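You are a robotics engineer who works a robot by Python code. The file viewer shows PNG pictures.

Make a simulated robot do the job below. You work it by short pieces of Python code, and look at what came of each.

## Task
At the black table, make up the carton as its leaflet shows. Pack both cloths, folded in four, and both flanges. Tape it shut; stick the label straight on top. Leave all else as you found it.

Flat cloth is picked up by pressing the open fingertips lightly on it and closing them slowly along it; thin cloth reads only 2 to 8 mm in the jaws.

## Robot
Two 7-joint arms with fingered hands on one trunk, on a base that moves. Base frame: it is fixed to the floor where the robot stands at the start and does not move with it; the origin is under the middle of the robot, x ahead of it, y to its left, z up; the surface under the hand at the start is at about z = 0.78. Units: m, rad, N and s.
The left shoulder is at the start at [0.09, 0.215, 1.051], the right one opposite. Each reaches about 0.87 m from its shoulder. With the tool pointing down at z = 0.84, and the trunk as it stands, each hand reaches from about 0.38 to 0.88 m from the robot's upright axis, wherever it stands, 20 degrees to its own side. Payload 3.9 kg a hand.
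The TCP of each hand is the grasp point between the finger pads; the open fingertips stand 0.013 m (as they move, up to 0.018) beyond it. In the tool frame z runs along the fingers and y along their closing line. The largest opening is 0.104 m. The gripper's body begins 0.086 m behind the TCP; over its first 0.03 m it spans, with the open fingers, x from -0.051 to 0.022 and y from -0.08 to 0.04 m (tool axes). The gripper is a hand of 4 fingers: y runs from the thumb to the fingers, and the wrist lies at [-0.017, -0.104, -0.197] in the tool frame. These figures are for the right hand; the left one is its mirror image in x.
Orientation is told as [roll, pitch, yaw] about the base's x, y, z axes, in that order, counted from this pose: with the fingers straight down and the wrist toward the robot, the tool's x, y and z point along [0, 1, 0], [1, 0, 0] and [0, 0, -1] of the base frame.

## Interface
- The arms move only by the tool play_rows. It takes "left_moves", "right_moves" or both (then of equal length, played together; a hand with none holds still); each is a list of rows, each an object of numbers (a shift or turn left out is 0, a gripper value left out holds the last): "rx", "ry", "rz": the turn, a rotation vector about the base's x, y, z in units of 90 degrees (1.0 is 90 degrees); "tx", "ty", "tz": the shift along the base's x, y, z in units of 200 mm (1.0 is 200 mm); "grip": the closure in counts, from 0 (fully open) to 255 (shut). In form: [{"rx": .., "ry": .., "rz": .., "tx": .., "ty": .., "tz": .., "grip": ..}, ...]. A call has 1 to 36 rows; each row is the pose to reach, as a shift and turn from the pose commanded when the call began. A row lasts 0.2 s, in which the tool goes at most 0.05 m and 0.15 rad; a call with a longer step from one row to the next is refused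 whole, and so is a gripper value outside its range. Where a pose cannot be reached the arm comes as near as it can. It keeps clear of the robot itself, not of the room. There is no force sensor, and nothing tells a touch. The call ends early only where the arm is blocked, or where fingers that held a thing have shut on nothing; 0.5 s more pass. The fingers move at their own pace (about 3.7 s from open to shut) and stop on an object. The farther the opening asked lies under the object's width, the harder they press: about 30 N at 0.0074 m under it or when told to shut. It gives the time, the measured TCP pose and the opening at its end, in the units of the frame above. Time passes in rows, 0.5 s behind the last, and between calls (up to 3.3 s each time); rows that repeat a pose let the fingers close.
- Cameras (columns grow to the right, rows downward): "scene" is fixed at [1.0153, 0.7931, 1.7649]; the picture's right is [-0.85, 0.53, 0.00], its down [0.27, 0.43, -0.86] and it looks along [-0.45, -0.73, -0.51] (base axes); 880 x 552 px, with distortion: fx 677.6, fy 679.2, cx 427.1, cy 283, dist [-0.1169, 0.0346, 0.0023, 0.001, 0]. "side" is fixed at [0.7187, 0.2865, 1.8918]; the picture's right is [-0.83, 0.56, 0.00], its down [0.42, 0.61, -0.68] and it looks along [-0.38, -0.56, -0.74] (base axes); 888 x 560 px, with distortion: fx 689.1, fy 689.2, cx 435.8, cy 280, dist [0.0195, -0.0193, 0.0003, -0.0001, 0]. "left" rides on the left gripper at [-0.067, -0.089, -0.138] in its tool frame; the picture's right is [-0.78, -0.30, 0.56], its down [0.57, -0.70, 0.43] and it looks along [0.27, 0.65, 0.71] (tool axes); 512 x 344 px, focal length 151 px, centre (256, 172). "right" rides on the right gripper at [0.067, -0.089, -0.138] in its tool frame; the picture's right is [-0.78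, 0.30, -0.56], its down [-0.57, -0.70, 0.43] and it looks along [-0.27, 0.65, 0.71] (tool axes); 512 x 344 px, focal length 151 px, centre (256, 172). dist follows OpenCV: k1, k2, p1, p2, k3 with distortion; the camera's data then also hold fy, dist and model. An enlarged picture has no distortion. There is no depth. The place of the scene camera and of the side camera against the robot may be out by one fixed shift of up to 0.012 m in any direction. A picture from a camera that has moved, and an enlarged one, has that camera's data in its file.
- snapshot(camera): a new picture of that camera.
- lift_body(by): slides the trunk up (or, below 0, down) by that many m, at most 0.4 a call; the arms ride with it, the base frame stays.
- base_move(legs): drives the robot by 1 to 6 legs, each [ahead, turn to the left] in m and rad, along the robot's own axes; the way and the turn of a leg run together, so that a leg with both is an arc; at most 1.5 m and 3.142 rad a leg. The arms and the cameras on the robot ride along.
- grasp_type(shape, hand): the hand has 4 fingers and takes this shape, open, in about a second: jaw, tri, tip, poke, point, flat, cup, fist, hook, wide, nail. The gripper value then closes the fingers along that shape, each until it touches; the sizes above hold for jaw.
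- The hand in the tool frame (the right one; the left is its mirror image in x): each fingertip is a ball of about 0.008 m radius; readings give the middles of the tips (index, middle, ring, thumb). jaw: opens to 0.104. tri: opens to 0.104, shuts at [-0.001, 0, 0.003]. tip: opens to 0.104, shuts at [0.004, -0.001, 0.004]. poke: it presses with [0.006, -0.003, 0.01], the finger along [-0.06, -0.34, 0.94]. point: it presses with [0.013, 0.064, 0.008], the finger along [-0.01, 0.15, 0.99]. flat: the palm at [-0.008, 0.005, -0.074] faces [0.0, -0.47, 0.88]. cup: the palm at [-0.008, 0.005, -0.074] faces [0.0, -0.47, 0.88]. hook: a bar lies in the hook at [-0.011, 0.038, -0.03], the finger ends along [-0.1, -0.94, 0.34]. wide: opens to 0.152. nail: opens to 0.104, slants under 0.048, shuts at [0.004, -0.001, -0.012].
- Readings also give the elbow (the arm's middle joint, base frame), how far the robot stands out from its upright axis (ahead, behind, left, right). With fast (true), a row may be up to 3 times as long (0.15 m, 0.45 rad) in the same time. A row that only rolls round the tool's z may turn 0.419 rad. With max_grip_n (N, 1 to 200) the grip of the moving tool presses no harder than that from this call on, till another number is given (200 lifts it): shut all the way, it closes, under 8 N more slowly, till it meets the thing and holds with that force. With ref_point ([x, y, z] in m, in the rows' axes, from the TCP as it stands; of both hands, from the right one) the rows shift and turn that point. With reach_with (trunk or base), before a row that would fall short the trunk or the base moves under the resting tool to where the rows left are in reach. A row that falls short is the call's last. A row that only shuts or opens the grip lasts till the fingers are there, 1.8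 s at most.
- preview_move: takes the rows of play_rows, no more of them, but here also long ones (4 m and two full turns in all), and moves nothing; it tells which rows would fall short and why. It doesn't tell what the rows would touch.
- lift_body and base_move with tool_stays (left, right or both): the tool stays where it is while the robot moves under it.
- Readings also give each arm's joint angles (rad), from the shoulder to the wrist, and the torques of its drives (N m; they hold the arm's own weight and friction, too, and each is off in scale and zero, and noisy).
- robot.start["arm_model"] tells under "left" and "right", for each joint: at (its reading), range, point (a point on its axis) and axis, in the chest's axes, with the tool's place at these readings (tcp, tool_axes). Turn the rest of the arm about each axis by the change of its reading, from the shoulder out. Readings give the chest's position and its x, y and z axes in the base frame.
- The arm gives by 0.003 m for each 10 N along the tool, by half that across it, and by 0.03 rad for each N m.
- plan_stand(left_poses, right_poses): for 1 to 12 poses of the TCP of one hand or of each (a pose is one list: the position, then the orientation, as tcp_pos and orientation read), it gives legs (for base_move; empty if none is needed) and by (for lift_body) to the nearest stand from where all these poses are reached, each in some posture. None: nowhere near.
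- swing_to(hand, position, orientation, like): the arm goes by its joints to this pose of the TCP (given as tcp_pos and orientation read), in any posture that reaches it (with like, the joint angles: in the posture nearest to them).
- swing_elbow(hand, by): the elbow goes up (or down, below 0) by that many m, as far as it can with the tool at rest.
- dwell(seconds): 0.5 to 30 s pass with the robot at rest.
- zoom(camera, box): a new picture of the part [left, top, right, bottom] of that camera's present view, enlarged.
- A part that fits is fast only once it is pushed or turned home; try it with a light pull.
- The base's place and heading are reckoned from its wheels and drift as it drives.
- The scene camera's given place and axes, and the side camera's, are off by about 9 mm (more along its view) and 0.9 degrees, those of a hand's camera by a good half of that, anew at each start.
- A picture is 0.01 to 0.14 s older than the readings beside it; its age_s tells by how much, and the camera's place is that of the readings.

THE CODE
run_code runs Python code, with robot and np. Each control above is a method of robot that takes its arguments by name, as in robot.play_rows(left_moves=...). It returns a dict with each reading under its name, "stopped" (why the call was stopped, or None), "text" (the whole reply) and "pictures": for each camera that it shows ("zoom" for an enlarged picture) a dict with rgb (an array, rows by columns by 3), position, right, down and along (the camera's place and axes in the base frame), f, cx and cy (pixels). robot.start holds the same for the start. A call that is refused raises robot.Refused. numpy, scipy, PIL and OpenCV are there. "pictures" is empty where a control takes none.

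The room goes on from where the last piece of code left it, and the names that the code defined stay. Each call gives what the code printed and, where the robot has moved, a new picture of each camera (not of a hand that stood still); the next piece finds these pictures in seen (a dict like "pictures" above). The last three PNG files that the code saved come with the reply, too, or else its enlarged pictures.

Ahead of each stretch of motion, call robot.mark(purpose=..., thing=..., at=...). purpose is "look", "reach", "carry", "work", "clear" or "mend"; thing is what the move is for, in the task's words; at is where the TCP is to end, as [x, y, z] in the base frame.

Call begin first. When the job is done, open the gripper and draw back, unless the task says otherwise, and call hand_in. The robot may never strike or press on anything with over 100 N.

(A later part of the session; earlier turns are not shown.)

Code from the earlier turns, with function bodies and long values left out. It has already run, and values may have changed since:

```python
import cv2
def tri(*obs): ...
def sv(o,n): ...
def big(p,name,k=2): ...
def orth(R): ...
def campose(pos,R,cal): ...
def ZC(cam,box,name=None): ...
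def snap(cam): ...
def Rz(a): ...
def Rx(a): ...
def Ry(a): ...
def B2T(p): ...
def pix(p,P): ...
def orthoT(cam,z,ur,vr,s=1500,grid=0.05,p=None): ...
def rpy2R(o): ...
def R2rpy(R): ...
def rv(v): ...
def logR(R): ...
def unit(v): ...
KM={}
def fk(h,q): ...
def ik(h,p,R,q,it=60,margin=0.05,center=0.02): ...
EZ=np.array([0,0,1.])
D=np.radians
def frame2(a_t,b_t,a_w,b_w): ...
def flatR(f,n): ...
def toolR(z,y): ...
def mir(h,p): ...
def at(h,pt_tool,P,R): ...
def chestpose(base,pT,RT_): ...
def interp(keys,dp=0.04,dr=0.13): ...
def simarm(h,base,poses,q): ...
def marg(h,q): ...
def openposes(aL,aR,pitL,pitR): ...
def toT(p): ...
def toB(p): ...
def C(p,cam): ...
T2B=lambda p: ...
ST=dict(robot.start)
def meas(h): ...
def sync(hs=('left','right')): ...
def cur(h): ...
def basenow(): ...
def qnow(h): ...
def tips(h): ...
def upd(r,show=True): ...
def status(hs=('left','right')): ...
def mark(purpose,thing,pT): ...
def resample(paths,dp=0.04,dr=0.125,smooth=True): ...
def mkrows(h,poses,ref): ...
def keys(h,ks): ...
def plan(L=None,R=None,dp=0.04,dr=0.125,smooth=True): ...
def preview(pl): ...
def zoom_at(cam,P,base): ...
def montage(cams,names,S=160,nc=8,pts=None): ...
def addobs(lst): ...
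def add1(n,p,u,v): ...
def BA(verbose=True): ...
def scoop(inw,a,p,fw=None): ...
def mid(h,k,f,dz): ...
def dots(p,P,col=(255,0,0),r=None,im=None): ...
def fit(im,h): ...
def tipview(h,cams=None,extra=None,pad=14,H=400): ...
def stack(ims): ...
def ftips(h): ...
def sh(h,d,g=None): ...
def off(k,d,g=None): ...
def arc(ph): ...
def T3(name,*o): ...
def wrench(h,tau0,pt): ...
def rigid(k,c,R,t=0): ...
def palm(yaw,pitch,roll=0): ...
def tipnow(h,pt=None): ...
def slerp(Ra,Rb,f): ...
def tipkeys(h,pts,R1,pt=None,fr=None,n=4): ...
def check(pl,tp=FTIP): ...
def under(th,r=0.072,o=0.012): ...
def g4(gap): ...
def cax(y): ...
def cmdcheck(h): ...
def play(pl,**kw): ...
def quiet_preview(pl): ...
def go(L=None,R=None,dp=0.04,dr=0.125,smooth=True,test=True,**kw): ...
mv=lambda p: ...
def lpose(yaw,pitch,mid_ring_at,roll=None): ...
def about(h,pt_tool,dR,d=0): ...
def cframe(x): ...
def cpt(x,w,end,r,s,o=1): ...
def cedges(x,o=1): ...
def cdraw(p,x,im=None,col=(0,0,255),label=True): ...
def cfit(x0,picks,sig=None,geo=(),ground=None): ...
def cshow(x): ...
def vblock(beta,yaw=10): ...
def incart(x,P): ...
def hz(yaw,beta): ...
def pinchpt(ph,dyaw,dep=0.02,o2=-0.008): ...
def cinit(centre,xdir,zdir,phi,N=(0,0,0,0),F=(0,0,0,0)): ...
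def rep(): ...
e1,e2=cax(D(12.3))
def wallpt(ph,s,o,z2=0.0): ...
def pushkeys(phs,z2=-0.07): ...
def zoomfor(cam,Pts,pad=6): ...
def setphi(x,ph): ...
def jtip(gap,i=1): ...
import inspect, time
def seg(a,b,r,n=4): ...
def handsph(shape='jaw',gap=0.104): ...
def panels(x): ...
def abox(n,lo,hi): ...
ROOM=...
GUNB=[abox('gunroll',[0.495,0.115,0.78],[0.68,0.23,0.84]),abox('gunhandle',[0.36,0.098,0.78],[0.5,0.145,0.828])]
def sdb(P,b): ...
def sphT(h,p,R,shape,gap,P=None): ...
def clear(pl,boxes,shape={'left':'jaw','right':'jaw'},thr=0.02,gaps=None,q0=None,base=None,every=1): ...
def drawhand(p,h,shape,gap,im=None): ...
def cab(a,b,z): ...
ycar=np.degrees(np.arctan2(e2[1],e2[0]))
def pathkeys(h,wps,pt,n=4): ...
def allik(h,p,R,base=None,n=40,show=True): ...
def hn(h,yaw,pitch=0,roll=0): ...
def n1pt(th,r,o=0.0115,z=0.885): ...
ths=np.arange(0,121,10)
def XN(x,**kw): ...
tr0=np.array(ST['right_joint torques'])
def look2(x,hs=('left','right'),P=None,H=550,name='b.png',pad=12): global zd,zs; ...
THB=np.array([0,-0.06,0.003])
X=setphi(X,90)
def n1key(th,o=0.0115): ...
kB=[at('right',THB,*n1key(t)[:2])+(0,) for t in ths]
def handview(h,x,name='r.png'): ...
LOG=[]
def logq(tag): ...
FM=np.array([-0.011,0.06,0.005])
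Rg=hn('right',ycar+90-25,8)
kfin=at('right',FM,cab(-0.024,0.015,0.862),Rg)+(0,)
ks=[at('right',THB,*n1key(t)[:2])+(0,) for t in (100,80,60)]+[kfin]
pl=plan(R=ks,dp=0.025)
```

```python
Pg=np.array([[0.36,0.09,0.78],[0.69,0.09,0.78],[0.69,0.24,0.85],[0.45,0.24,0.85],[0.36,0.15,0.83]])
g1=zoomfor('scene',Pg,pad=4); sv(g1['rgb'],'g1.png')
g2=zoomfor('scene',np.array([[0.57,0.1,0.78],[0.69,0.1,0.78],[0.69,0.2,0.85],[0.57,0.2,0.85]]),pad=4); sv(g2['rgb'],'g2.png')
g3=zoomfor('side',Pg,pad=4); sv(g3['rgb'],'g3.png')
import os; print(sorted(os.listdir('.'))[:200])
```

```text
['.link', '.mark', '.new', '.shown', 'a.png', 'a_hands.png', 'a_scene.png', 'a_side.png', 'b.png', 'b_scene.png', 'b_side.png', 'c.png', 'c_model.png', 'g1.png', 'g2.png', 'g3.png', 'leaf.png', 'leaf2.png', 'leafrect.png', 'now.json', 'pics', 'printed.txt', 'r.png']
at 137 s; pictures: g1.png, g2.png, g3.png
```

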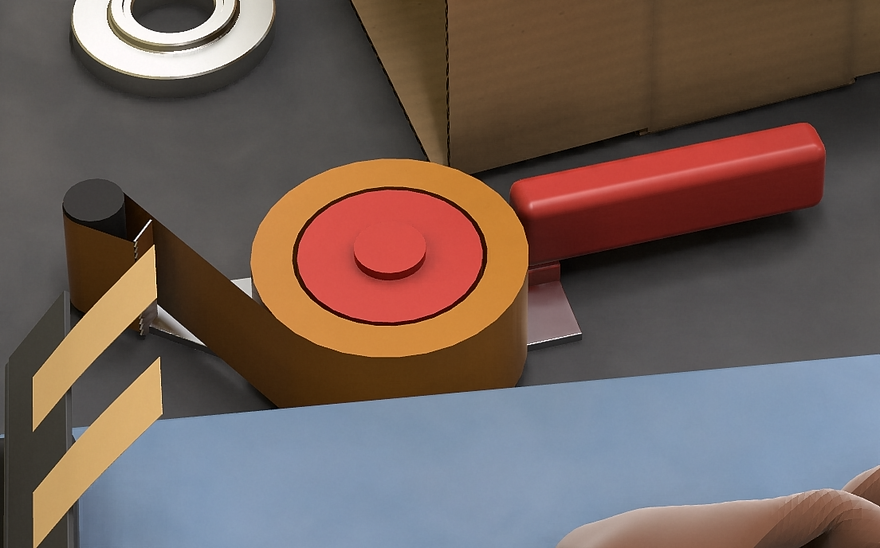

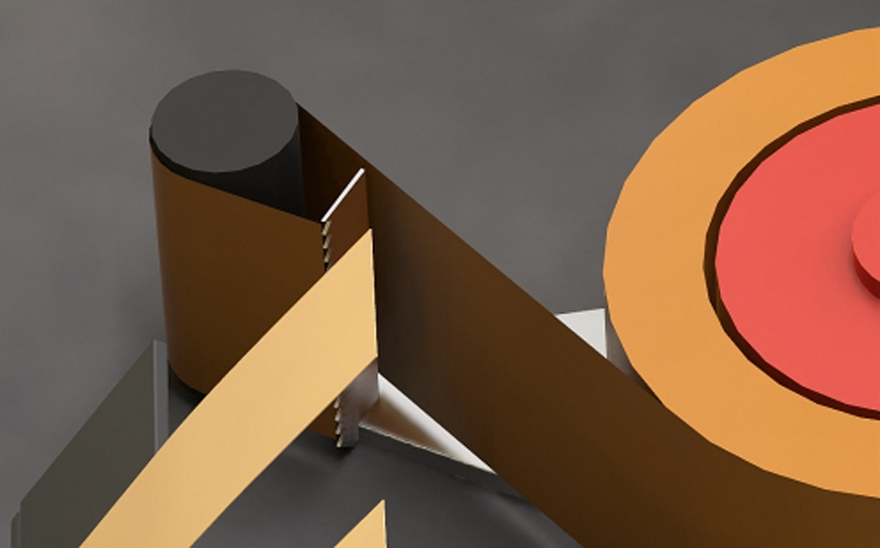

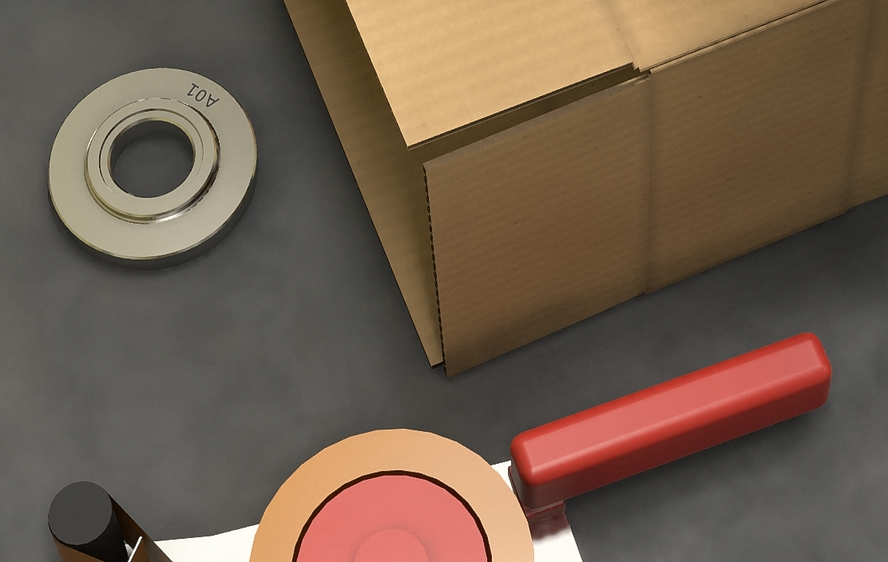

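```python
def gunR(t,elev):
    """gun axes (columns g1,g2,g3) for travel t and handle elevation elev from t"""
    hdir=t*np.cos(D(elev))+EZ*np.sin(D(elev)); g1=-hdir; g2=-t*np.sin(D(elev))+EZ*np.cos(D(elev)); return np.stack([g1,g2,np.cross(g1,g2)],1)
GRIPS={'R1':('right',-0.195,-1),'R2':('right',-0.222,1),'L1':('left',-0.21,-1),'L2':('left',-0.20,1)}
def gtool(opt):
    h,a,s=GRIPS[opt]; return np.array([a,0.0215,0.0]),toolR([0,0,-1],[0,s,0])
GSPH=np.array(seg([-0.17,0.0215,0],[-0.29,0.0215,0],0.017,6)+[[-0.1057,0.058,0,0.055],[0,0,0.015,0.015],[0,0,-0.015,0.015],[-0.04,0.02,0,0.03],[-0.17,0.06,-0.025,0.012]])
def tapepath(c,t,ZT,e0=115,e1_=45,Lh=0.132,tail=0.045):
    r=0.012; P=[(c-t*(Lh+r)+EZ*(ZT-tail),e0),(c-t*(Lh+r)+EZ*ZT,e0),(c-t*Lh+EZ*(ZT+r),e0-5)]
    for f in (0.25,0.5,0.75,1.0): P.append((c+t*Lh*(2*f-1)+EZ*(ZT+r),e0-5+(e1_+5-e0+5)*f))
    P+=[(c+t*(Lh+r)+EZ*ZT,e1_),(c+t*(Lh+r)+EZ*(ZT-tail),e1_)]
    return [(p,gunR(t,e)) for p,e in P]
def chestbox(base):
    R=Rz(base[2]); return [('chest',np.array([base[0],base[1],base[3]])+R@np.array([0.02,0,-0.07]),R.T,np.array([0.125,0.15,0.16])),('head',np.array([base[0],base[1],base[3]])+R@np.array([0.04,0,0.25]),R.T,np.array([0.1,0.08,0.16]))]
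def margin(h,q): lim=KM[h]['lim']; return np.min(np.minimum(q-lim[:,0],lim[:,1]-q))
QNAT=np.array([0.5,0.8,-0.6,1.7,1.4,-1.0,0.5])
def evalgun(opt,trel,cx,cy,zc,ZT=0.975):
    h=GRIPS[opt][0]; pt,Rt=gtool(opt); t=np.array([np.cos(D(trel)),np.sin(D(trel)),0]); base=(0,0,0,zc); gp=tapepath(np.array([cx,cy,0]),t,ZT)
    poses=[(p+R@pt,R@Rt) for p,R in gp]; mid=4
    q=ik(h,*chestpose(base,*poses[mid]),QNAT,it=60)[0]
    res=simarm(h,base,poses[:mid][::-1],q)[::-1]+simarm(h,base,poses[mid:],q)
    err=max(r[1] for r in res); m=min(margin(h,r[0]) for r in res); cl=1
    for (p,R),(pp,RR),r in zip(gp,poses,res):
        C_,rr,N=sphT(h,pp,RR,'jaw',0.025,r[3]); C_=np.vstack([C_[:-4],GSPH[:,:3]@R.T+p]); rr=np.r_[rr[:-4],GSPH[:,3]]
        for b in chestbox(base): cl=min(cl,(sdb(C_,b)-rr).min())
    j6=[r[0][5] for r in res]
    return err,m,cl,max(j6),res,gp,poses
t0=time.time(); OUT=[]
for opt,trs in (('R2',(120,135,150,165,180)),('R1',(90,110,130))):
    for tr in trs:
        b=[]
        for cx in (0.44,0.51,0.58):
            for cy in (-0.2,-0.1,0,0.1):
                for zc in (1.17,1.32):
                    e,m,cl,j6=evalgun(opt,tr,cx,cy,zc)[:4]
                    if e<0.002: b.append((round(min(m/4,cl),3),cx,cy,zc,round(m,2),round(cl,3),round(j6,2)))
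        print(opt,tr,[tuple(float(v) for v in x) for x in sorted(b,reverse=True)[:4]],len(b))
print(time.time()-t0)
```

```text
R2 120 [(0.002, 0.58, 0.0, 1.17, 0.16, 0.002, -1.05), (-0.006, 0.58, -0.1, 1.17, 0.29, -0.006, -1.02), (-0.01, 0.58, -0.1, 1.32, 0.18, -0.01, -0.41), (-0.016, 0.58, 0.0, 1.32, 0.11, -0.016, -0.6)] 13
R2 135 [(0.006, 0.58, 0.1, 1.17, 0.14, 0.006, -0.94), (-0.012, 0.58, 0.0, 1.17, 0.34, -0.012, -0.91), (-0.014, 0.58, 0.1, 1.32, 0.12, -0.014, -0.51), (-0.022, 0.58, 0.0, 1.32, 0.09, -0.022, -0.3)] 16
R2 150 [(-0.012, 0.58, -0.2, 1.32, 0.05, -0.012, 0.67), (-0.024, 0.58, 0.1, 1.17, 0.3, -0.024, -0.74), (-0.037, 0.58, -0.1, 1.32, 0.12, -0.037, 0.57), (-0.047, 0.51, -0.2, 1.32, 0.05, -0.047, 0.84)] 13
R2 165 [(-0.016, 0.58, -0.1, 1.32, 0.05, -0.016, 0.69), (-0.027, 0.58, 0.1, 1.32, 0.35, -0.027, 0.48), (-0.03, 0.58, 0.0, 1.32, 0.12, -0.03, 0.52), (-0.037, 0.51, -0.1, 1.32, 0.05, -0.037, 0.91)] 10
R2 180 [(0.025, 0.51, -0.2, 1.32, 0.1, 0.036, -0.74), (0.012, 0.44, -0.2, 1.32, 0.05, 0.033, -0.67), (-0.03, 0.51, 0.0, 1.32, 0.05, -0.03, 0.83), (-0.056, 0.51, 0.1, 1.32, 0.06, -0.056, 0.56)] 6
R1 90 [(0.099, 0.58, 0.0, 1.32, 0.4, 0.113, 0.67), (0.079, 0.58, -0.1, 1.32, 0.32, 0.169, 0.72), (0.065, 0.58, -0.2, 1.32, 0.26, 0.17, 0.9), (0.049, 0.58, 0.1, 1.17, 0.19, 0.125, 0.07)] 12
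R1 110 [(0.1, 0.58, 0.0, 1.32, 0.4, 0.138, 0.85), (0.098, 0.58, 0.1, 1.17, 0.39, 0.149, 0.38), (0.087, 0.58, 0.1, 1.32, 0.35, 0.147, 0.65), (0.077, 0.51, 0.1, 1.32, 0.31, 0.086, 0.62)] 16
R1 130 [(0.111, 0.58, 0.1, 1.32, 0.47, 0.111, 1.29), (0.086, 0.58, 0.1, 1.17, 0.35, 0.111, 1.11), (0.06, 0.58, 0.0, 1.32, 0.24, 0.097, 1.65), (0.041, 0.51, 0.1, 1.32, 0.3, 0.041, 1.06)] 12
6.103984594345093
at 137 s; pictures: none, as the robot has not moved
```

```python
def pairclear(a,b):
    d=np.linalg.norm(a[0][:,None]-b[0][None],axis=2)-a[1][:,None]-b[1][None]; j=np.unravel_index(d.argmin(),d.shape); return d[j],a[2][j[0]],b[2][j[1]]
def gunsph(p,R): return GSPH[:,:3]@R.T+p,GSPH[:,3],['gun']*len(GSPH)
def cat(a,b): return np.vstack([a[0],b[0]]),np.r_[a[1],b[1]],list(a[2])+list(b[2])
def holdopts(c,t,ZT):
    lat=np.cross(t,EZ); o={}
    for b in (45,60):
        z=-lat*np.cos(D(b))-EZ*np.sin(D(b)); R=toolR(z,np.cross(z,t) if np.cross(z,t)@lat>0 else -np.cross(z,t))
        o['V%d'%b]=at('left',THB,c+lat*0.065+t*0.02+EZ*(ZT+0.008),R)
    for tl in (25,40):
        z=-EZ*np.cos(D(tl))-lat*np.sin(D(tl)); o['along%d'%tl]=at('left',np.array([-0.02,0,0.004]),c+lat*0.07+t*0.02+EZ*(ZT+0.012),toolR(z,-t))
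    return o
QL2=np.array([1.3,0.95,-1.4,1.4,-1.6,1.0,-1.9])
for tr in (110,120,130):
  for cx,cy in ((0.5,0.05),(0.5,0.12),(0.55,0.05),(0.55,0.12)):
    zc=1.3; e,m,cl,j6,res,gp,poses=evalgun('R1',tr,cx,cy,zc)
    RS=[cat(sphT('right',*k,'jaw',0.025,r[3]),gunsph(*g)) for k,r,g in zip(poses,res,gp)]
    t=np.array([np.cos(D(tr)),np.sin(D(tr)),0]); s='%d %.2f %.2f gun e%.3f m%.2f cl%.2f |'%(tr,cx,cy,e,m,cl)
    for n,k in holdopts(np.array([cx,cy,0]),t,0.975).items():
        q=ik('left',*chestpose((0,0,0,zc),*k),QNAT if n[0]=='a' else QL2,it=80,center=0.05)[0]; r=simarm('left',(0,0,0,zc),[k],q)[0]
        LS=sphT('left',*k,'jaw',0.104 if n[0]=='V' else 0.06,r[3]); d=min((pairclear(LS,x) for x in RS[4:]),key=lambda x:x[0])
        s+=' %s e%.3f m%.2f d%.3f%s'%(n,r[1],margin('left',r[0]),d[0],d[1])
    print(s)
sv(orthoT('side',0.781,(0.28,0.75),(-0.7,0.15),s=1100),'a.png')
```

```text
110 0.50 0.05 gun e0.000 m0.20 cl0.06 | V45 e0.000 m0.58 d-0.021arm V60 e0.000 m0.82 d-0.016arm along25 e0.000 m0.65 d-0.054arm along40 e0.000 m0.47 d-0.046arm
110 0.50 0.12 gun e0.000 m0.25 cl0.08 | V45 e0.000 m0.48 d-0.011arm V60 e0.000 m0.72 d-0.005arm along25 e0.000 m0.57 d-0.050arm along40 e0.000 m0.39 d-0.059arm
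110 0.55 0.05 gun e0.000 m0.35 cl0.11 | V45 e0.002 m0.05 d-0.056arm V60 e0.000 m0.65 d-0.013arm along25 e0.000 m0.60 d-0.049arm along40 e0.000 m0.40 d-0.043arm
110 0.55 0.12 gun e0.000 m0.29 cl0.13 | V45 e0.000 m0.09 d-0.064arm V60 e0.000 m0.55 d-0.030arm along25 e0.000 m0.52 d-0.041arm along40 e0.000 m0.30 d-0.061arm
120 0.50 0.05 gun e0.000 m0.20 cl0.04 | V45 e0.000 m0.69 d-0.028arm V60 e0.000 m0.81 d0.008arm along25 e0.000 m0.77 d-0.037arm along40 e0.000 m0.61 d-0.047arm
120 0.50 0.12 gun e0.000 m0.33 cl0.05 | V45 e0.000 m0.66 d-0.026arm V60 e0.000 m0.84 d-0.006arm along25 e0.000 m0.70 d-0.056arm along40 e0.000 m0.52 d-0.042arm
120 0.55 0.05 gun e0.000 m0.32 cl0.09 | V45 e0.000 m0.44 d-0.026arm V60 e0.000 m0.79 d-0.022arm along25 e0.000 m0.72 d-0.055arm along40 e0.000 m0.55 d-0.044arm
120 0.55 0.12 gun e0.000 m0.43 cl0.10 | V45 e0.000 m0.47 d-0.010arm V60 e0.000 m0.76 d-0.013arm along25 e0.000 m0.65 d-0.045arm along40 e0.000 m0.45 d-0.056arm
130 0.50 0.05 gun e0.000 m0.12 cl0.03 | V45 e0.000 m0.74 d0.009arm V60 e0.000 m0.80 d0.031arm along25 e0.000 m0.66 d0.007arm along40 e0.000 m0.76 d0.012arm
130 0.50 0.12 gun e0.000 m0.31 cl0.03 | V45 e0.000 m0.74 d-0.007arm V60 e0.000 m0.83 d0.025arm along25 e0.000 m0.70 d-0.023arm along40 e0.000 m0.67 d-0.030arm
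130 0.55 0.05 gun e0.000 m0.24 cl0.08 | V45 e0.000 m0.68 d-0.026arm V60 e0.000 m0.79 d0.013arm along25 e0.000 m0.84 d-0.013arm along40 e0.000 m0.70 d-0.016arm
130 0.55 0.12 gun e0.000 m0.42 cl0.08 | V45 e0.000 m0.67 d-0.036arm V60 e0.000 m0.81 d-0.005arm along25 e0.000 m0.78 d-0.041arm along40 e0.000 m0.61 d-0.050arm
at 140 s; pictures: a.png
```

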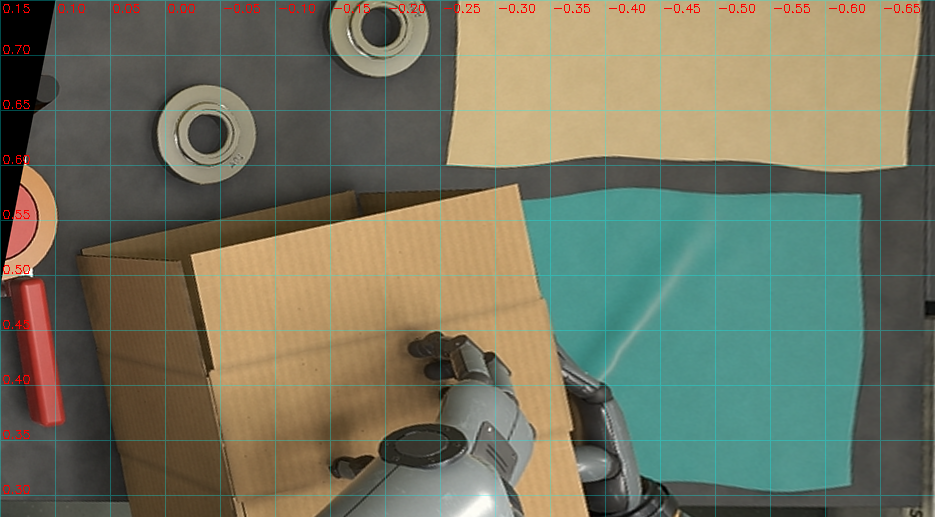

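```python
X=XN(X,N1=69)
def xmove(x,c,R,t=0):
    y=x.copy(); y[:3]=c+R@(x[:3]-c)+t; y[3:6]=logR(R@rv(x[3:6])); return y
zg=0.884; bg=0.012
RL=hn('left',ycar-90-3,8); RR=hn('right',ycar+90-25,8)
def gripk(h,gap):
    if h=='left': return at('left',FM,cab(0.257+0.0032+0.0115+gap,bg,zg),RL)+(0,)
    return at('right',FM,cab(-0.0032-0.0115-gap,bg,zg),RR)+(0,)
pT=tipnow('left',FM)
wps=[(pT+EZ*0.035+e1*0.01,cur('left')[1],0),(cab(0.24,0.02,1.02),slerp(cur('left')[1],RL,0.35),0),(cab(0.305,0.012,0.965),slerp(cur('left')[1],RL,0.75),0),(cab(0.257+0.0147+0.015,bg,zg),RL,0)]
kL=pathkeys('left',wps,FM)
kR=pathkeys('right',[(gripk('right',0.004)[0]+RR@FM,RR,0)],FM,n=len(kL))
pl=plan(L=kL,R=kR,dp=0.035)
clear(pl,panels(X)+ROOM+GUNB,thr=0.015)
print(quiet_preview(pl))
cC=X[:3].copy(); cT=np.array([0.45,-0.08,0.78+0.1405]); dyaw=D(97-(ycar+90))
def standT(f):
    """rotation, shift of the carton at share f of standing it up"""
    s=np.clip((f-0.12)/0.76,0,1); a=D(90)*s
    R=Rz(dyaw*s)@rv(e1*a); low=0.1405*np.sin(a)+0.0935*np.cos(a)
    z=0.78+low+0.022*min(1,f/0.12,(1-f)/0.12)
    c=cC+(cT-cC)*s; c[2]=z+(cC[2]-0.8735)*(1-s); return R,c-cC
fs=np.r_[0.12,np.linspace(0.12,0.88,9)[1:],1]
sL=[rigid(gripk('left',-0.004),cC,*standT(f)) for f in fs]; sR=[rigid(gripk('right',-0.004),cC,*standT(f)) for f in fs]
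cshow(xmove(X,cC,*standT(1)))
pl2=plan(L=kL+sL,R=kR+sR,dp=0.035)
print(quiet_preview(pl2))
for h in pl2:
    r=simarm(h,basenow(),[x[:2] for x in pl2[h]],qnow(h)); print(h); print(np.round([np.r_[x[0],x[1]] for x in r[::3]],2))
```

```text
left rows 16 ikerr 0.0040 qend [-0.4   0.46 -0.07  1.99 -1.44  0.54 -2.95] elbow [-0.1379  0.3294  0.8988] wrist [0.2341 0.2126 0.908 ]
right rows 16 ikerr 0.0000 qend [ 0.12  1.06 -0.69  1.87  0.26  0.24  2.09] elbow [-0.0677 -0.491   0.9917] wrist [ 0.2928 -0.3422  0.9002]
0 l.f1-W2 6 | l.th-N2 13 | l.f2-F2 11 | r.f0-W1 11
1 r.f0-W1 10
2 r.f0-W1 10
3 r.f0-W1 10
4 r.f0-W1 9
5 r.f0-W1 9
6 r.f0-W1 9
7 r.f0-W1 9
8 r.f0-W1 8
9 r.f0-W1 8
10 r.f0-W1 8
11 r.f0-W1 8
12 r.f0-W1 7
13 r.f0-W1 7
14 r.f0-W1 7
15 r.f0-W1 6
left hand would fall short: row 15, 16 (row 15: joint 7 at its end (1 is at the shoulder); short by 0.021 m and 0.105 rad; another posture of the arm reaches the last pose; with reach_with the robot looks for a place from which the rows are in reach)
left fingertips at the last pose, as now bent (base frame): [[0.373, -0.084, 0.906], [0.377, -0.08, 0.884], [0.379, -0.074, 0.862], [0.282, -0.059, 0.895]]
right fingertips at the last pose, as now bent (base frame): [[0.329, -0.382, 0.909], [0.328, -0.384, 0.886], [0.324, -0.389, 0.862], [0.23, -0.315, 0.897]]
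centre [ 0.45   -0.08    0.9205] x [ 0.1254 -0.9921  0.0002] z [-0.0011  0.0001  1.    ] phi 90.0 N [ 0.  69.  -1.  -0.6] F [ 2.3 -0.  -1.  -0.7]
left hand would fall short: row 15 (row 15: joint 7 at its end (1 is at the shoulder); short by 0.026 m and 0.122 rad; another posture of the arm reaches the last pose; with reach_with the robot looks for a place from which the rows are in reach)
left fingertips at the last pose, as now bent (base frame): [[0.447, -0.133, 0.921], [0.427, -0.122, 0.918], [0.408, -0.11, 0.918], [0.439, -0.123, 1.016]]
right fingertips at the last pose, as now bent (base frame): [[0.372, -0.396, 0.91], [0.349, -0.392, 0.91], [0.325, -0.391, 0.914], [0.374, -0.348, 1.02]]
left
[[ 1.82  1.05 -1.74  1.73 -1.39  0.67 -2.86  0.  ]
 [ 1.6   1.4  -1.56  1.94 -1.28  0.59 -2.88  0.  ]
 [ 0.33  1.49 -0.34  2.06 -1.24  0.66 -2.95  0.  ]
 [-0.17  1.09  0.05  2.09 -1.33  0.7  -2.95  0.  ]
 [-0.31  0.46  0.15  2.07 -1.57  0.87 -2.95  0.  ]
 [-0.38  0.3  -0.02  2.01 -1.57  0.66 -2.95  0.  ]
 [-0.18  0.58  0.04  2.09 -1.76  0.79 -2.13  0.  ]
 [ 0.07  0.75  0.04  1.98 -1.68  1.05 -1.67  0.  ]
 [ 0.29  0.83 -0.06  1.76 -1.52  1.25 -1.43  0.  ]
 [ 0.49  0.83 -0.22  1.46 -1.35  1.41 -1.31  0.  ]]
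right
[[ 0.06  0.87 -0.55  1.68 -0.32  0.36  2.53  0.  ]
 [ 0.07  0.93 -0.6   1.73 -0.16  0.32  2.41  0.  ]
 [ 0.09  0.97 -0.64  1.77 -0.02  0.29  2.31  0.  ]
 [ 0.1   1.01 -0.66  1.81  0.09  0.27  2.22  0.  ]
 [ 0.11  1.03 -0.68  1.84  0.18  0.25  2.15  0.  ]
 [ 0.12  1.07 -0.67  1.92  0.26  0.19  2.1   0.  ]
 [ 0.72  1.51 -1.13  2.14  0.68 -0.04  2.34  0.  ]
 [ 1.72  1.5  -1.81  2.07  1.99 -0.4   1.63  0.  ]
 [ 1.67  1.3  -1.61  1.74  2.19 -0.9   1.69  0.  ]
 [ 1.58  0.99 -1.48  1.27  2.27 -1.36  1.73  0.  ]]
at 142 s; pictures: scene, side
```

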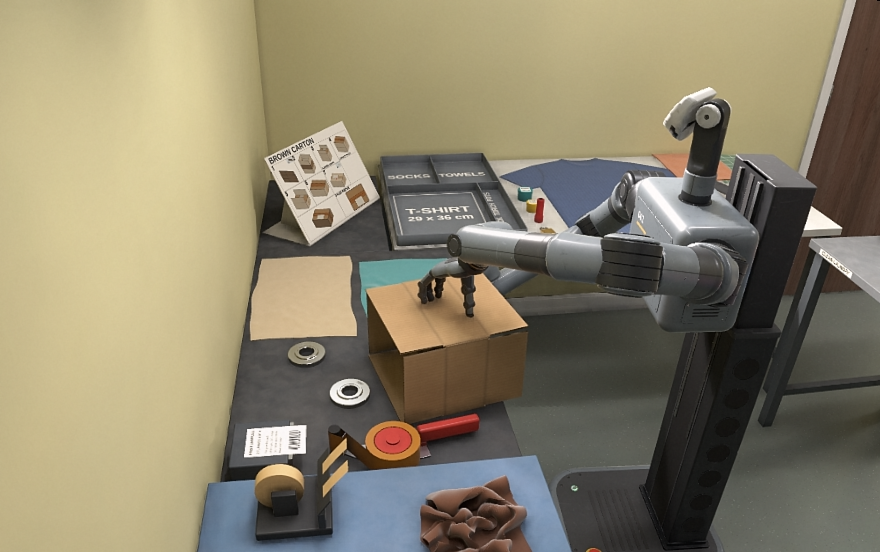

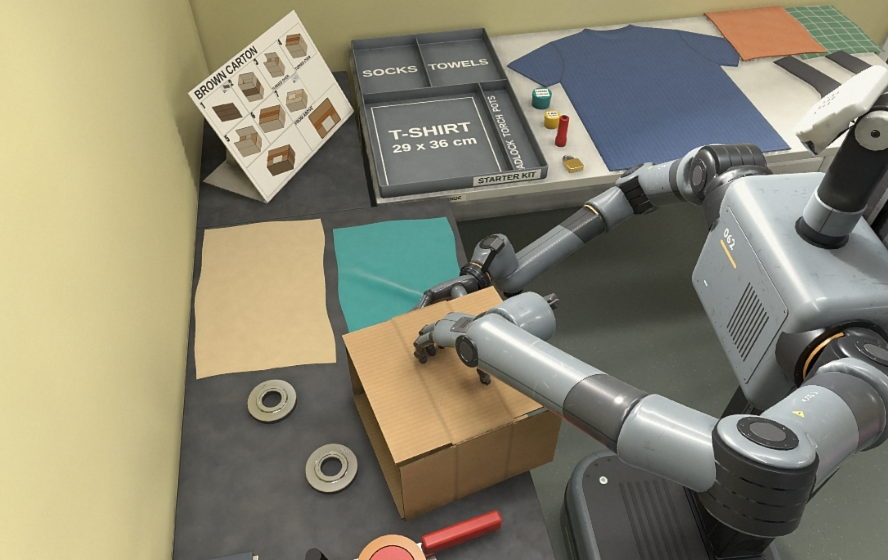

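```python
def trial(h,R,zg_,bg_):
    global RL,RR,zg,bg
    zg,bg=zg_,bg_
    if h=='left':
        RL=R; pT=tipnow('left',FM)
        wps=[(pT+EZ*0.035+e1*0.01,cur('left')[1],0),(cab(0.24,0.02,1.02),slerp(cur('left')[1],RL,0.35),0),(cab(0.305,0.012,0.96),slerp(cur('left')[1],RL,0.75),0),(cab(0.257+0.0147+0.015,bg,zg),RL,0)]
        k=pathkeys('left',wps,FM)
    else:
        RR=R; k=pathkeys('right',[(gripk('right',0.004)[0]+RR@FM,RR,0)],FM,n=16)
    s=[rigid(gripk(h,-0.004),cC,*standT(f)) for f in fs]
    pl=plan(**{h[0].upper():k+s},dp=0.035); print(h,quiet_preview(pl).split('\n')[0][:200])
    r=simarm(h,basenow(),[x[:2] for x in pl[h]],qnow(h)); print(np.round([np.r_[x[0],x[1]] for x in r[-14::4]+r[-1:]],2))
    return k,s
for roll in (15,25): trial('left',hn('left',ycar-90-3,8,roll),0.876,0.012)
for b,p,ro in ((25,8,0),(35,8,0),(35,16,0),(35,8,-15)): trial('right',hn('right',ycar+90-b,p,ro),0.876,0.02)
```

```text
left every row is in reach
[[-0.14  1.18 -0.32  2.11 -1.52  0.2  -2.01  0.  ]
 [ 0.19  1.33 -0.33  2.   -1.26  0.64 -1.57  0.  ]
 [ 0.54  1.22 -0.53  1.67 -1.05  1.07 -1.36  0.  ]
 [ 0.78  1.01 -0.75  1.23 -0.89  1.4  -1.25  0.  ]
 [ 0.76  1.   -0.77  1.21 -0.89  1.39 -1.29  0.  ]]
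left every row is in reach
[[ 0.24  1.55 -0.76  2.15 -1.13  0.   -1.96  0.  ]
 [ 0.58  1.56 -0.8   1.97 -0.9   0.56 -1.61  0.  ]
 [ 0.83  1.33 -0.92  1.6  -0.77  1.06 -1.37  0.  ]
 [ 0.98  1.04 -1.1   1.1  -0.62  1.44 -1.26  0.  ]
 [ 0.96  1.02 -1.11  1.08 -0.62  1.43 -1.29  0.  ]]
right every row is in reach
[[ 0.26  1.2  -0.75  1.91 -0.11  0.12  2.7   0.  ]
 [ 2.05  1.38 -2.5   2.05  0.76  0.17  2.77  0.  ]
 [ 2.12  1.18 -2.52  2.06  1.    0.04  2.95  0.05]
 [ 1.62  0.9  -1.6   1.14  2.36 -1.41  1.7   0.  ]
 [ 1.56  0.89 -1.55  1.14  2.32 -1.4   1.7   0.  ]]
right every row is in reach
[[ 0.14  1.08 -0.65  2.05 -0.04 -0.18  2.52  0.  ]
 [ 0.88  1.44 -1.02  2.21  1.07 -0.6   2.25  0.  ]
 [ 1.2   1.21 -1.04  1.86  1.66 -1.17  2.05  0.  ]
 [ 1.38  0.86 -1.15  1.27  1.88 -1.59  1.95  0.  ]
 [ 1.36  0.85 -1.17  1.27  1.87 -1.56  1.94  0.  ]]
right every row is in reach
[[ 0.24  1.18 -0.74  2.07 -0.03 -0.24  2.52  0.  ]
 [ 1.04  1.44 -1.14  2.18  1.21 -0.67  2.11  0.  ]
 [ 1.32  1.17 -1.13  1.76  1.75 -1.25  1.92  0.  ]
 [ 1.46  0.74 -1.24  1.05  1.95 -1.7   1.78  0.  ]
 [ 1.45  0.73 -1.25  1.05  1.94 -1.67  1.77  0.  ]]
right every row is in reach
[[ 0.02  0.87 -0.53  1.91 -0.26  0.03  2.33  0.  ]
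 [ 0.78  1.49 -1.09  2.21  0.68 -0.35  2.31  0.  ]
 [ 1.25  1.37 -1.2   2.01  1.62 -0.88  1.89  0.  ]
 [ 1.37  1.04 -1.22  1.51  1.9  -1.36  1.8   0.  ]
 [ 1.35  1.03 -1.23  1.51  1.88 -1.34  1.8   0.  ]]
at 146 s; pictures: scene, side
```

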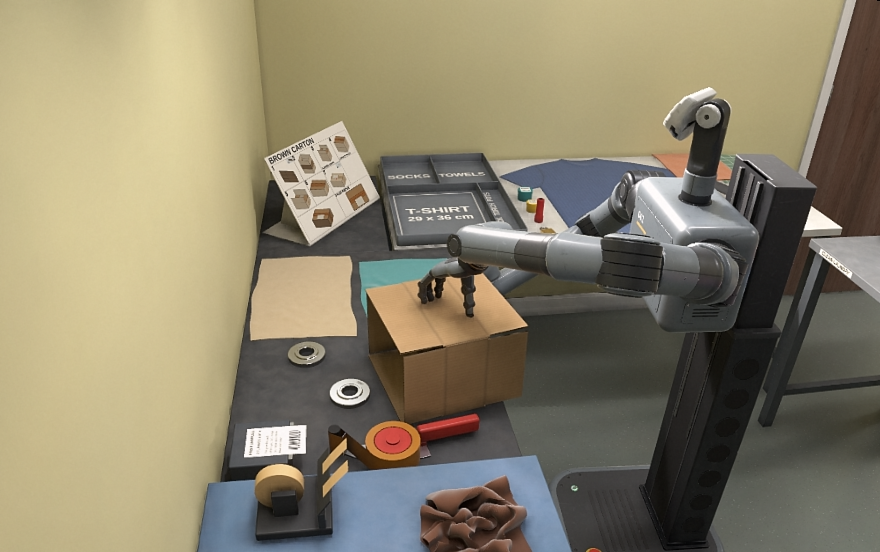

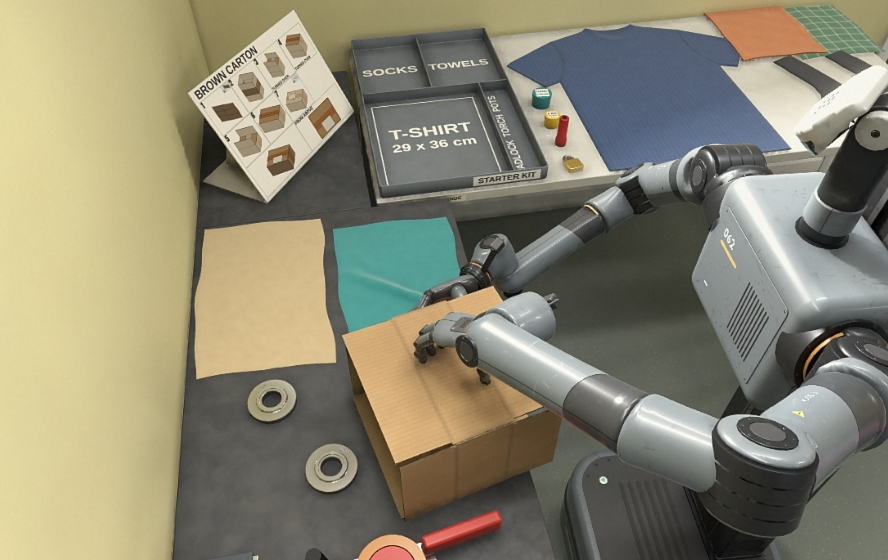

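```python
kL,sL=trial('left',hn('left',ycar-90-3,8,16),0.876,0.012)
kR,sR=trial('right',hn('right',ycar+90-35,8,0),0.876,0.012)
pl=plan(L=kL,R=kR,dp=0.035)
clear(pl,panels(X)+ROOM+GUNB,thr=0.012,every=2)
mark('reach','carton: both short walls',kL[-1][0])
play(pl); logq('pregrip')
status(); look2(X); pl_=handview('left',X,'l.png'); pr_=handview('right',X)
```

```text
left every row is in reach
[[-0.11  1.23 -0.35  2.11 -1.51  0.17 -1.97  0.  ]
 [ 0.22  1.35 -0.36  1.99 -1.23  0.63 -1.56  0.  ]
 [ 0.56  1.23 -0.56  1.66 -1.03  1.07 -1.36  0.  ]
 [ 0.79  1.02 -0.78  1.21 -0.87  1.41 -1.25  0.  ]
 [ 0.78  1.   -0.8   1.2  -0.87  1.39 -1.28  0.  ]]
right every row is in reach
[[ 0.11  1.09 -0.63  2.07 -0.05 -0.18  2.52  0.  ]
 [ 0.86  1.46 -0.99  2.23  1.08 -0.61  2.25  0.  ]
 [ 1.2   1.22 -1.01  1.87  1.67 -1.19  2.05  0.  ]
 [ 1.39  0.86 -1.14  1.27  1.88 -1.61  1.96  0.  ]
 [ 1.37  0.85 -1.16  1.27  1.88 -1.58  1.95  0.  ]]
left rows 17 ikerr 0.0001 qend [-0.32  0.89 -0.23  2.04 -1.35  0.28 -2.55] elbow [-0.0926  0.4206  0.9622] wrist [0.2397 0.2096 0.9284]
right rows 17 ikerr 0.0000 qend [-0.05  0.8  -0.52  1.94  0.17  0.01  1.97] elbow [-0.1039 -0.4447  0.9341] wrist [ 0.2737 -0.3121  0.8922]
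0 l.f1-W2 7 | l.f2-F2 11 | r.f0-W1 11
2 r.f0-W1 10
4 r.f0-W1 9
6 r.f0-W1 9
8 r.f0-W1 8
10 r.f0-W1 8
12 r.f0-W1 8
14 r.f0-W1 7 | r.th-N1 11
16 r.f0-W1 6 | r.th-N1 9
t 153.7 base [-0.145 -0.018 -0.091  1.146]
left tcp [0.3359 0.073  0.9036] err [-0.4  0.2  0.1] mm [0.1 0.  0.1] gap 0.1032 q [-0.31  0.98 -0.3   2.06 -1.2   0.19 -2.65] tau [5.36, 5.58, 5.92, 8.24, 0.22, -0.01, -0.29]
right tcp [ 0.3973 -0.1973  0.8889] err [-1.4  0.7  1.3] mm [-0.1 -0.1 -0. ] gap 0.0973 q [-0.07  0.76 -0.47  1.84 -0.44  0.11  2.55] tau [8.8, 4.94, 7.2, 6.66, -0.34, 0.64, -0.09]
at 158 s; pictures: scene, right, left, side, b.png, l.png, r.png
```

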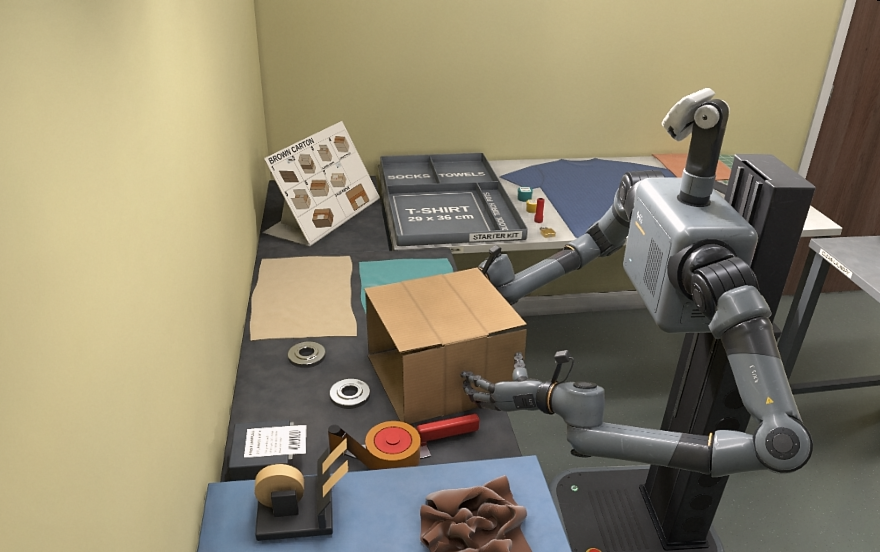

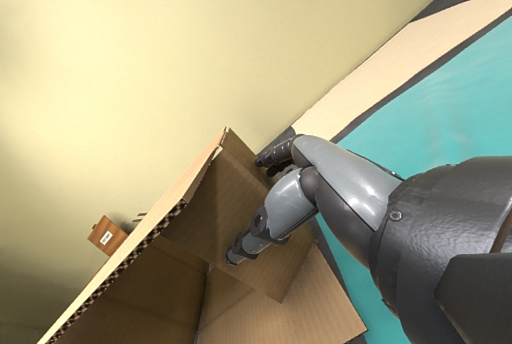

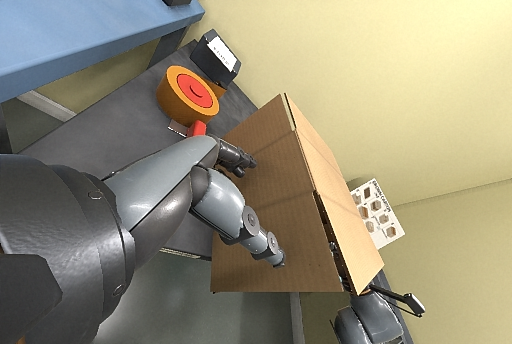

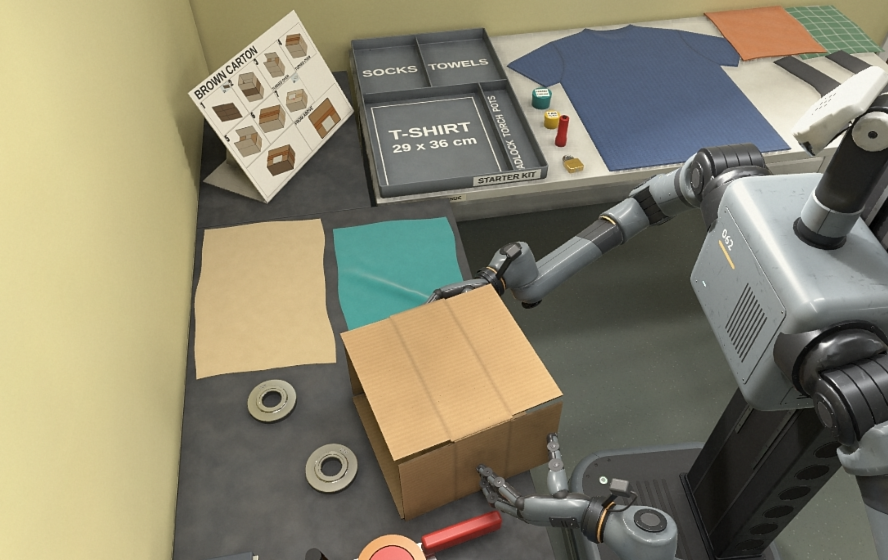

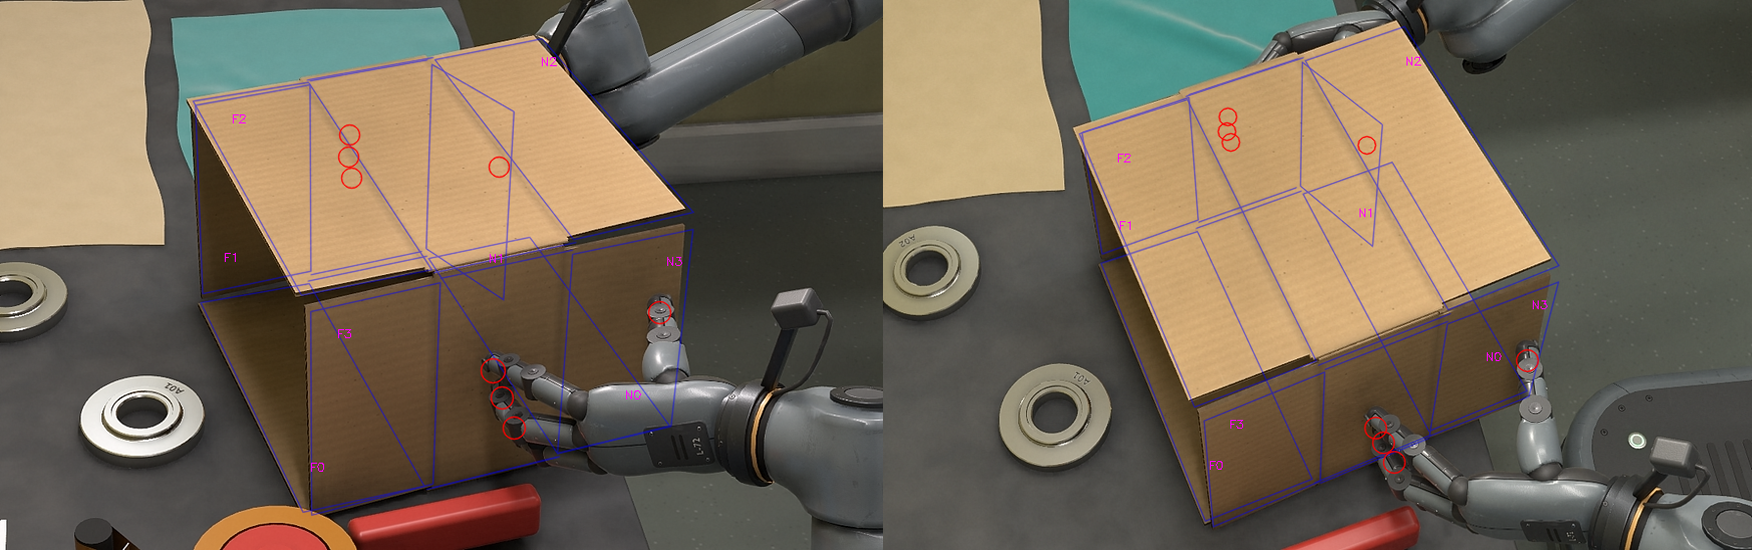

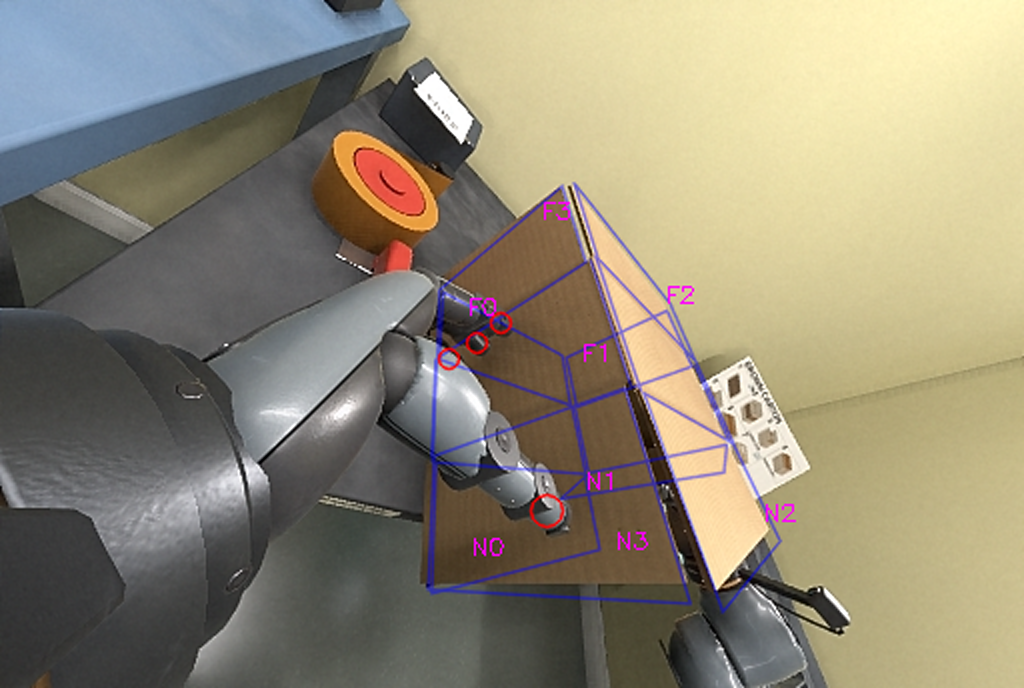

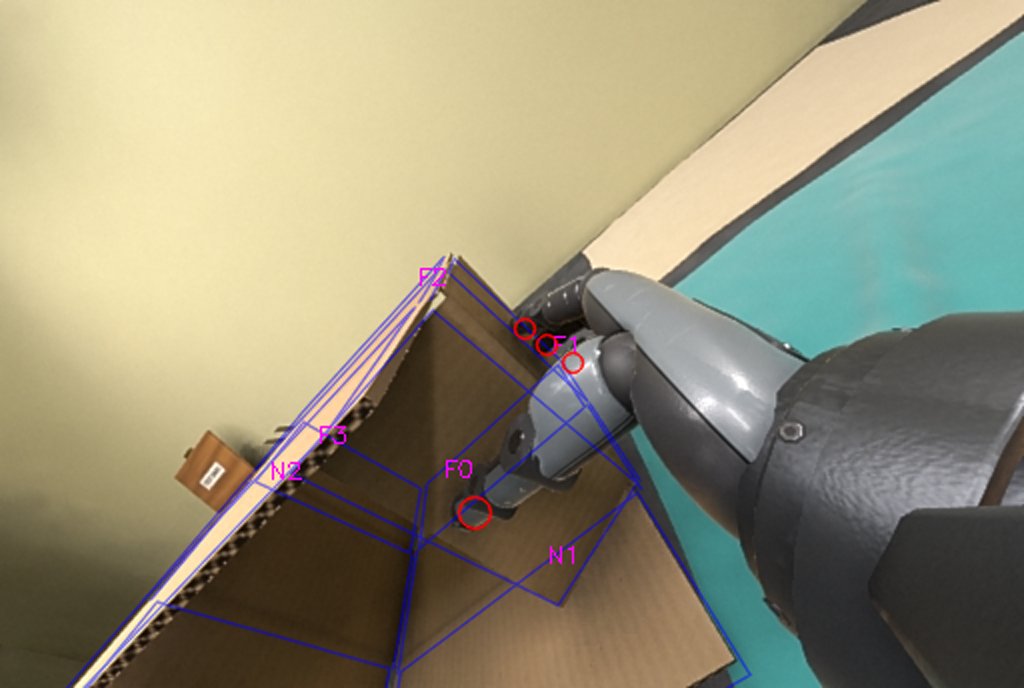

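```python
tq={h:np.array(ST[h+'_joint torques']) for h in ('left','right')}
kl=gripk('left',-0.009); kr=gripk('right',-0.002)
mark('work','carton: grip both short walls',kl[0])
go(L=[kl],R=[kr],dp=0.008,test=False)
status()
for h in tq: T=tips(h); print(h,'force',wrench(h,tq[h],T[1])); print(incart(X,T))
look2(X)
```

```text
t 159.5 base [-0.145 -0.018 -0.091  1.146]
left tcp [0.342  0.0535 0.904 ] err [0.6 4.2 0.5] mm [ 0.2 -0.2  1.1] gap 0.1036 q [-0.19  1.08 -0.44  2.07 -1.26  0.05 -2.5 ] tau [7.85, 4.94, 3.65, 10.21, -0.28, 0.91, -0.31]
right tcp [ 0.3981 -0.1957  0.8891] err [ 0.6 -3.7  1.5] mm [-0.1  0.  -0.9] gap 0.0973 q [-0.07  0.75 -0.48  1.85 -0.45  0.09  2.54] tau [8.98, 2.71, 3.04, 9.65, -1.15, 2.29, -0.34]
left force [  5.4184 -10.5928  -2.4409]
[[-0.0088  0.1157 -0.0194]
 [-0.0122  0.0941 -0.0141]
 [-0.0198  0.0719 -0.007 ]
 [-0.0116  0.1365  0.0992]]
right force [-0.2359  8.8883 -1.0015]
[[ 0.2761  0.118  -0.0127]
 [ 0.2756  0.0933 -0.013 ]
 [ 0.2802  0.0703 -0.0066]
 [ 0.2063  0.1054  0.0871]]
at 161 s; pictures: scene, right, left, side, b.png
```

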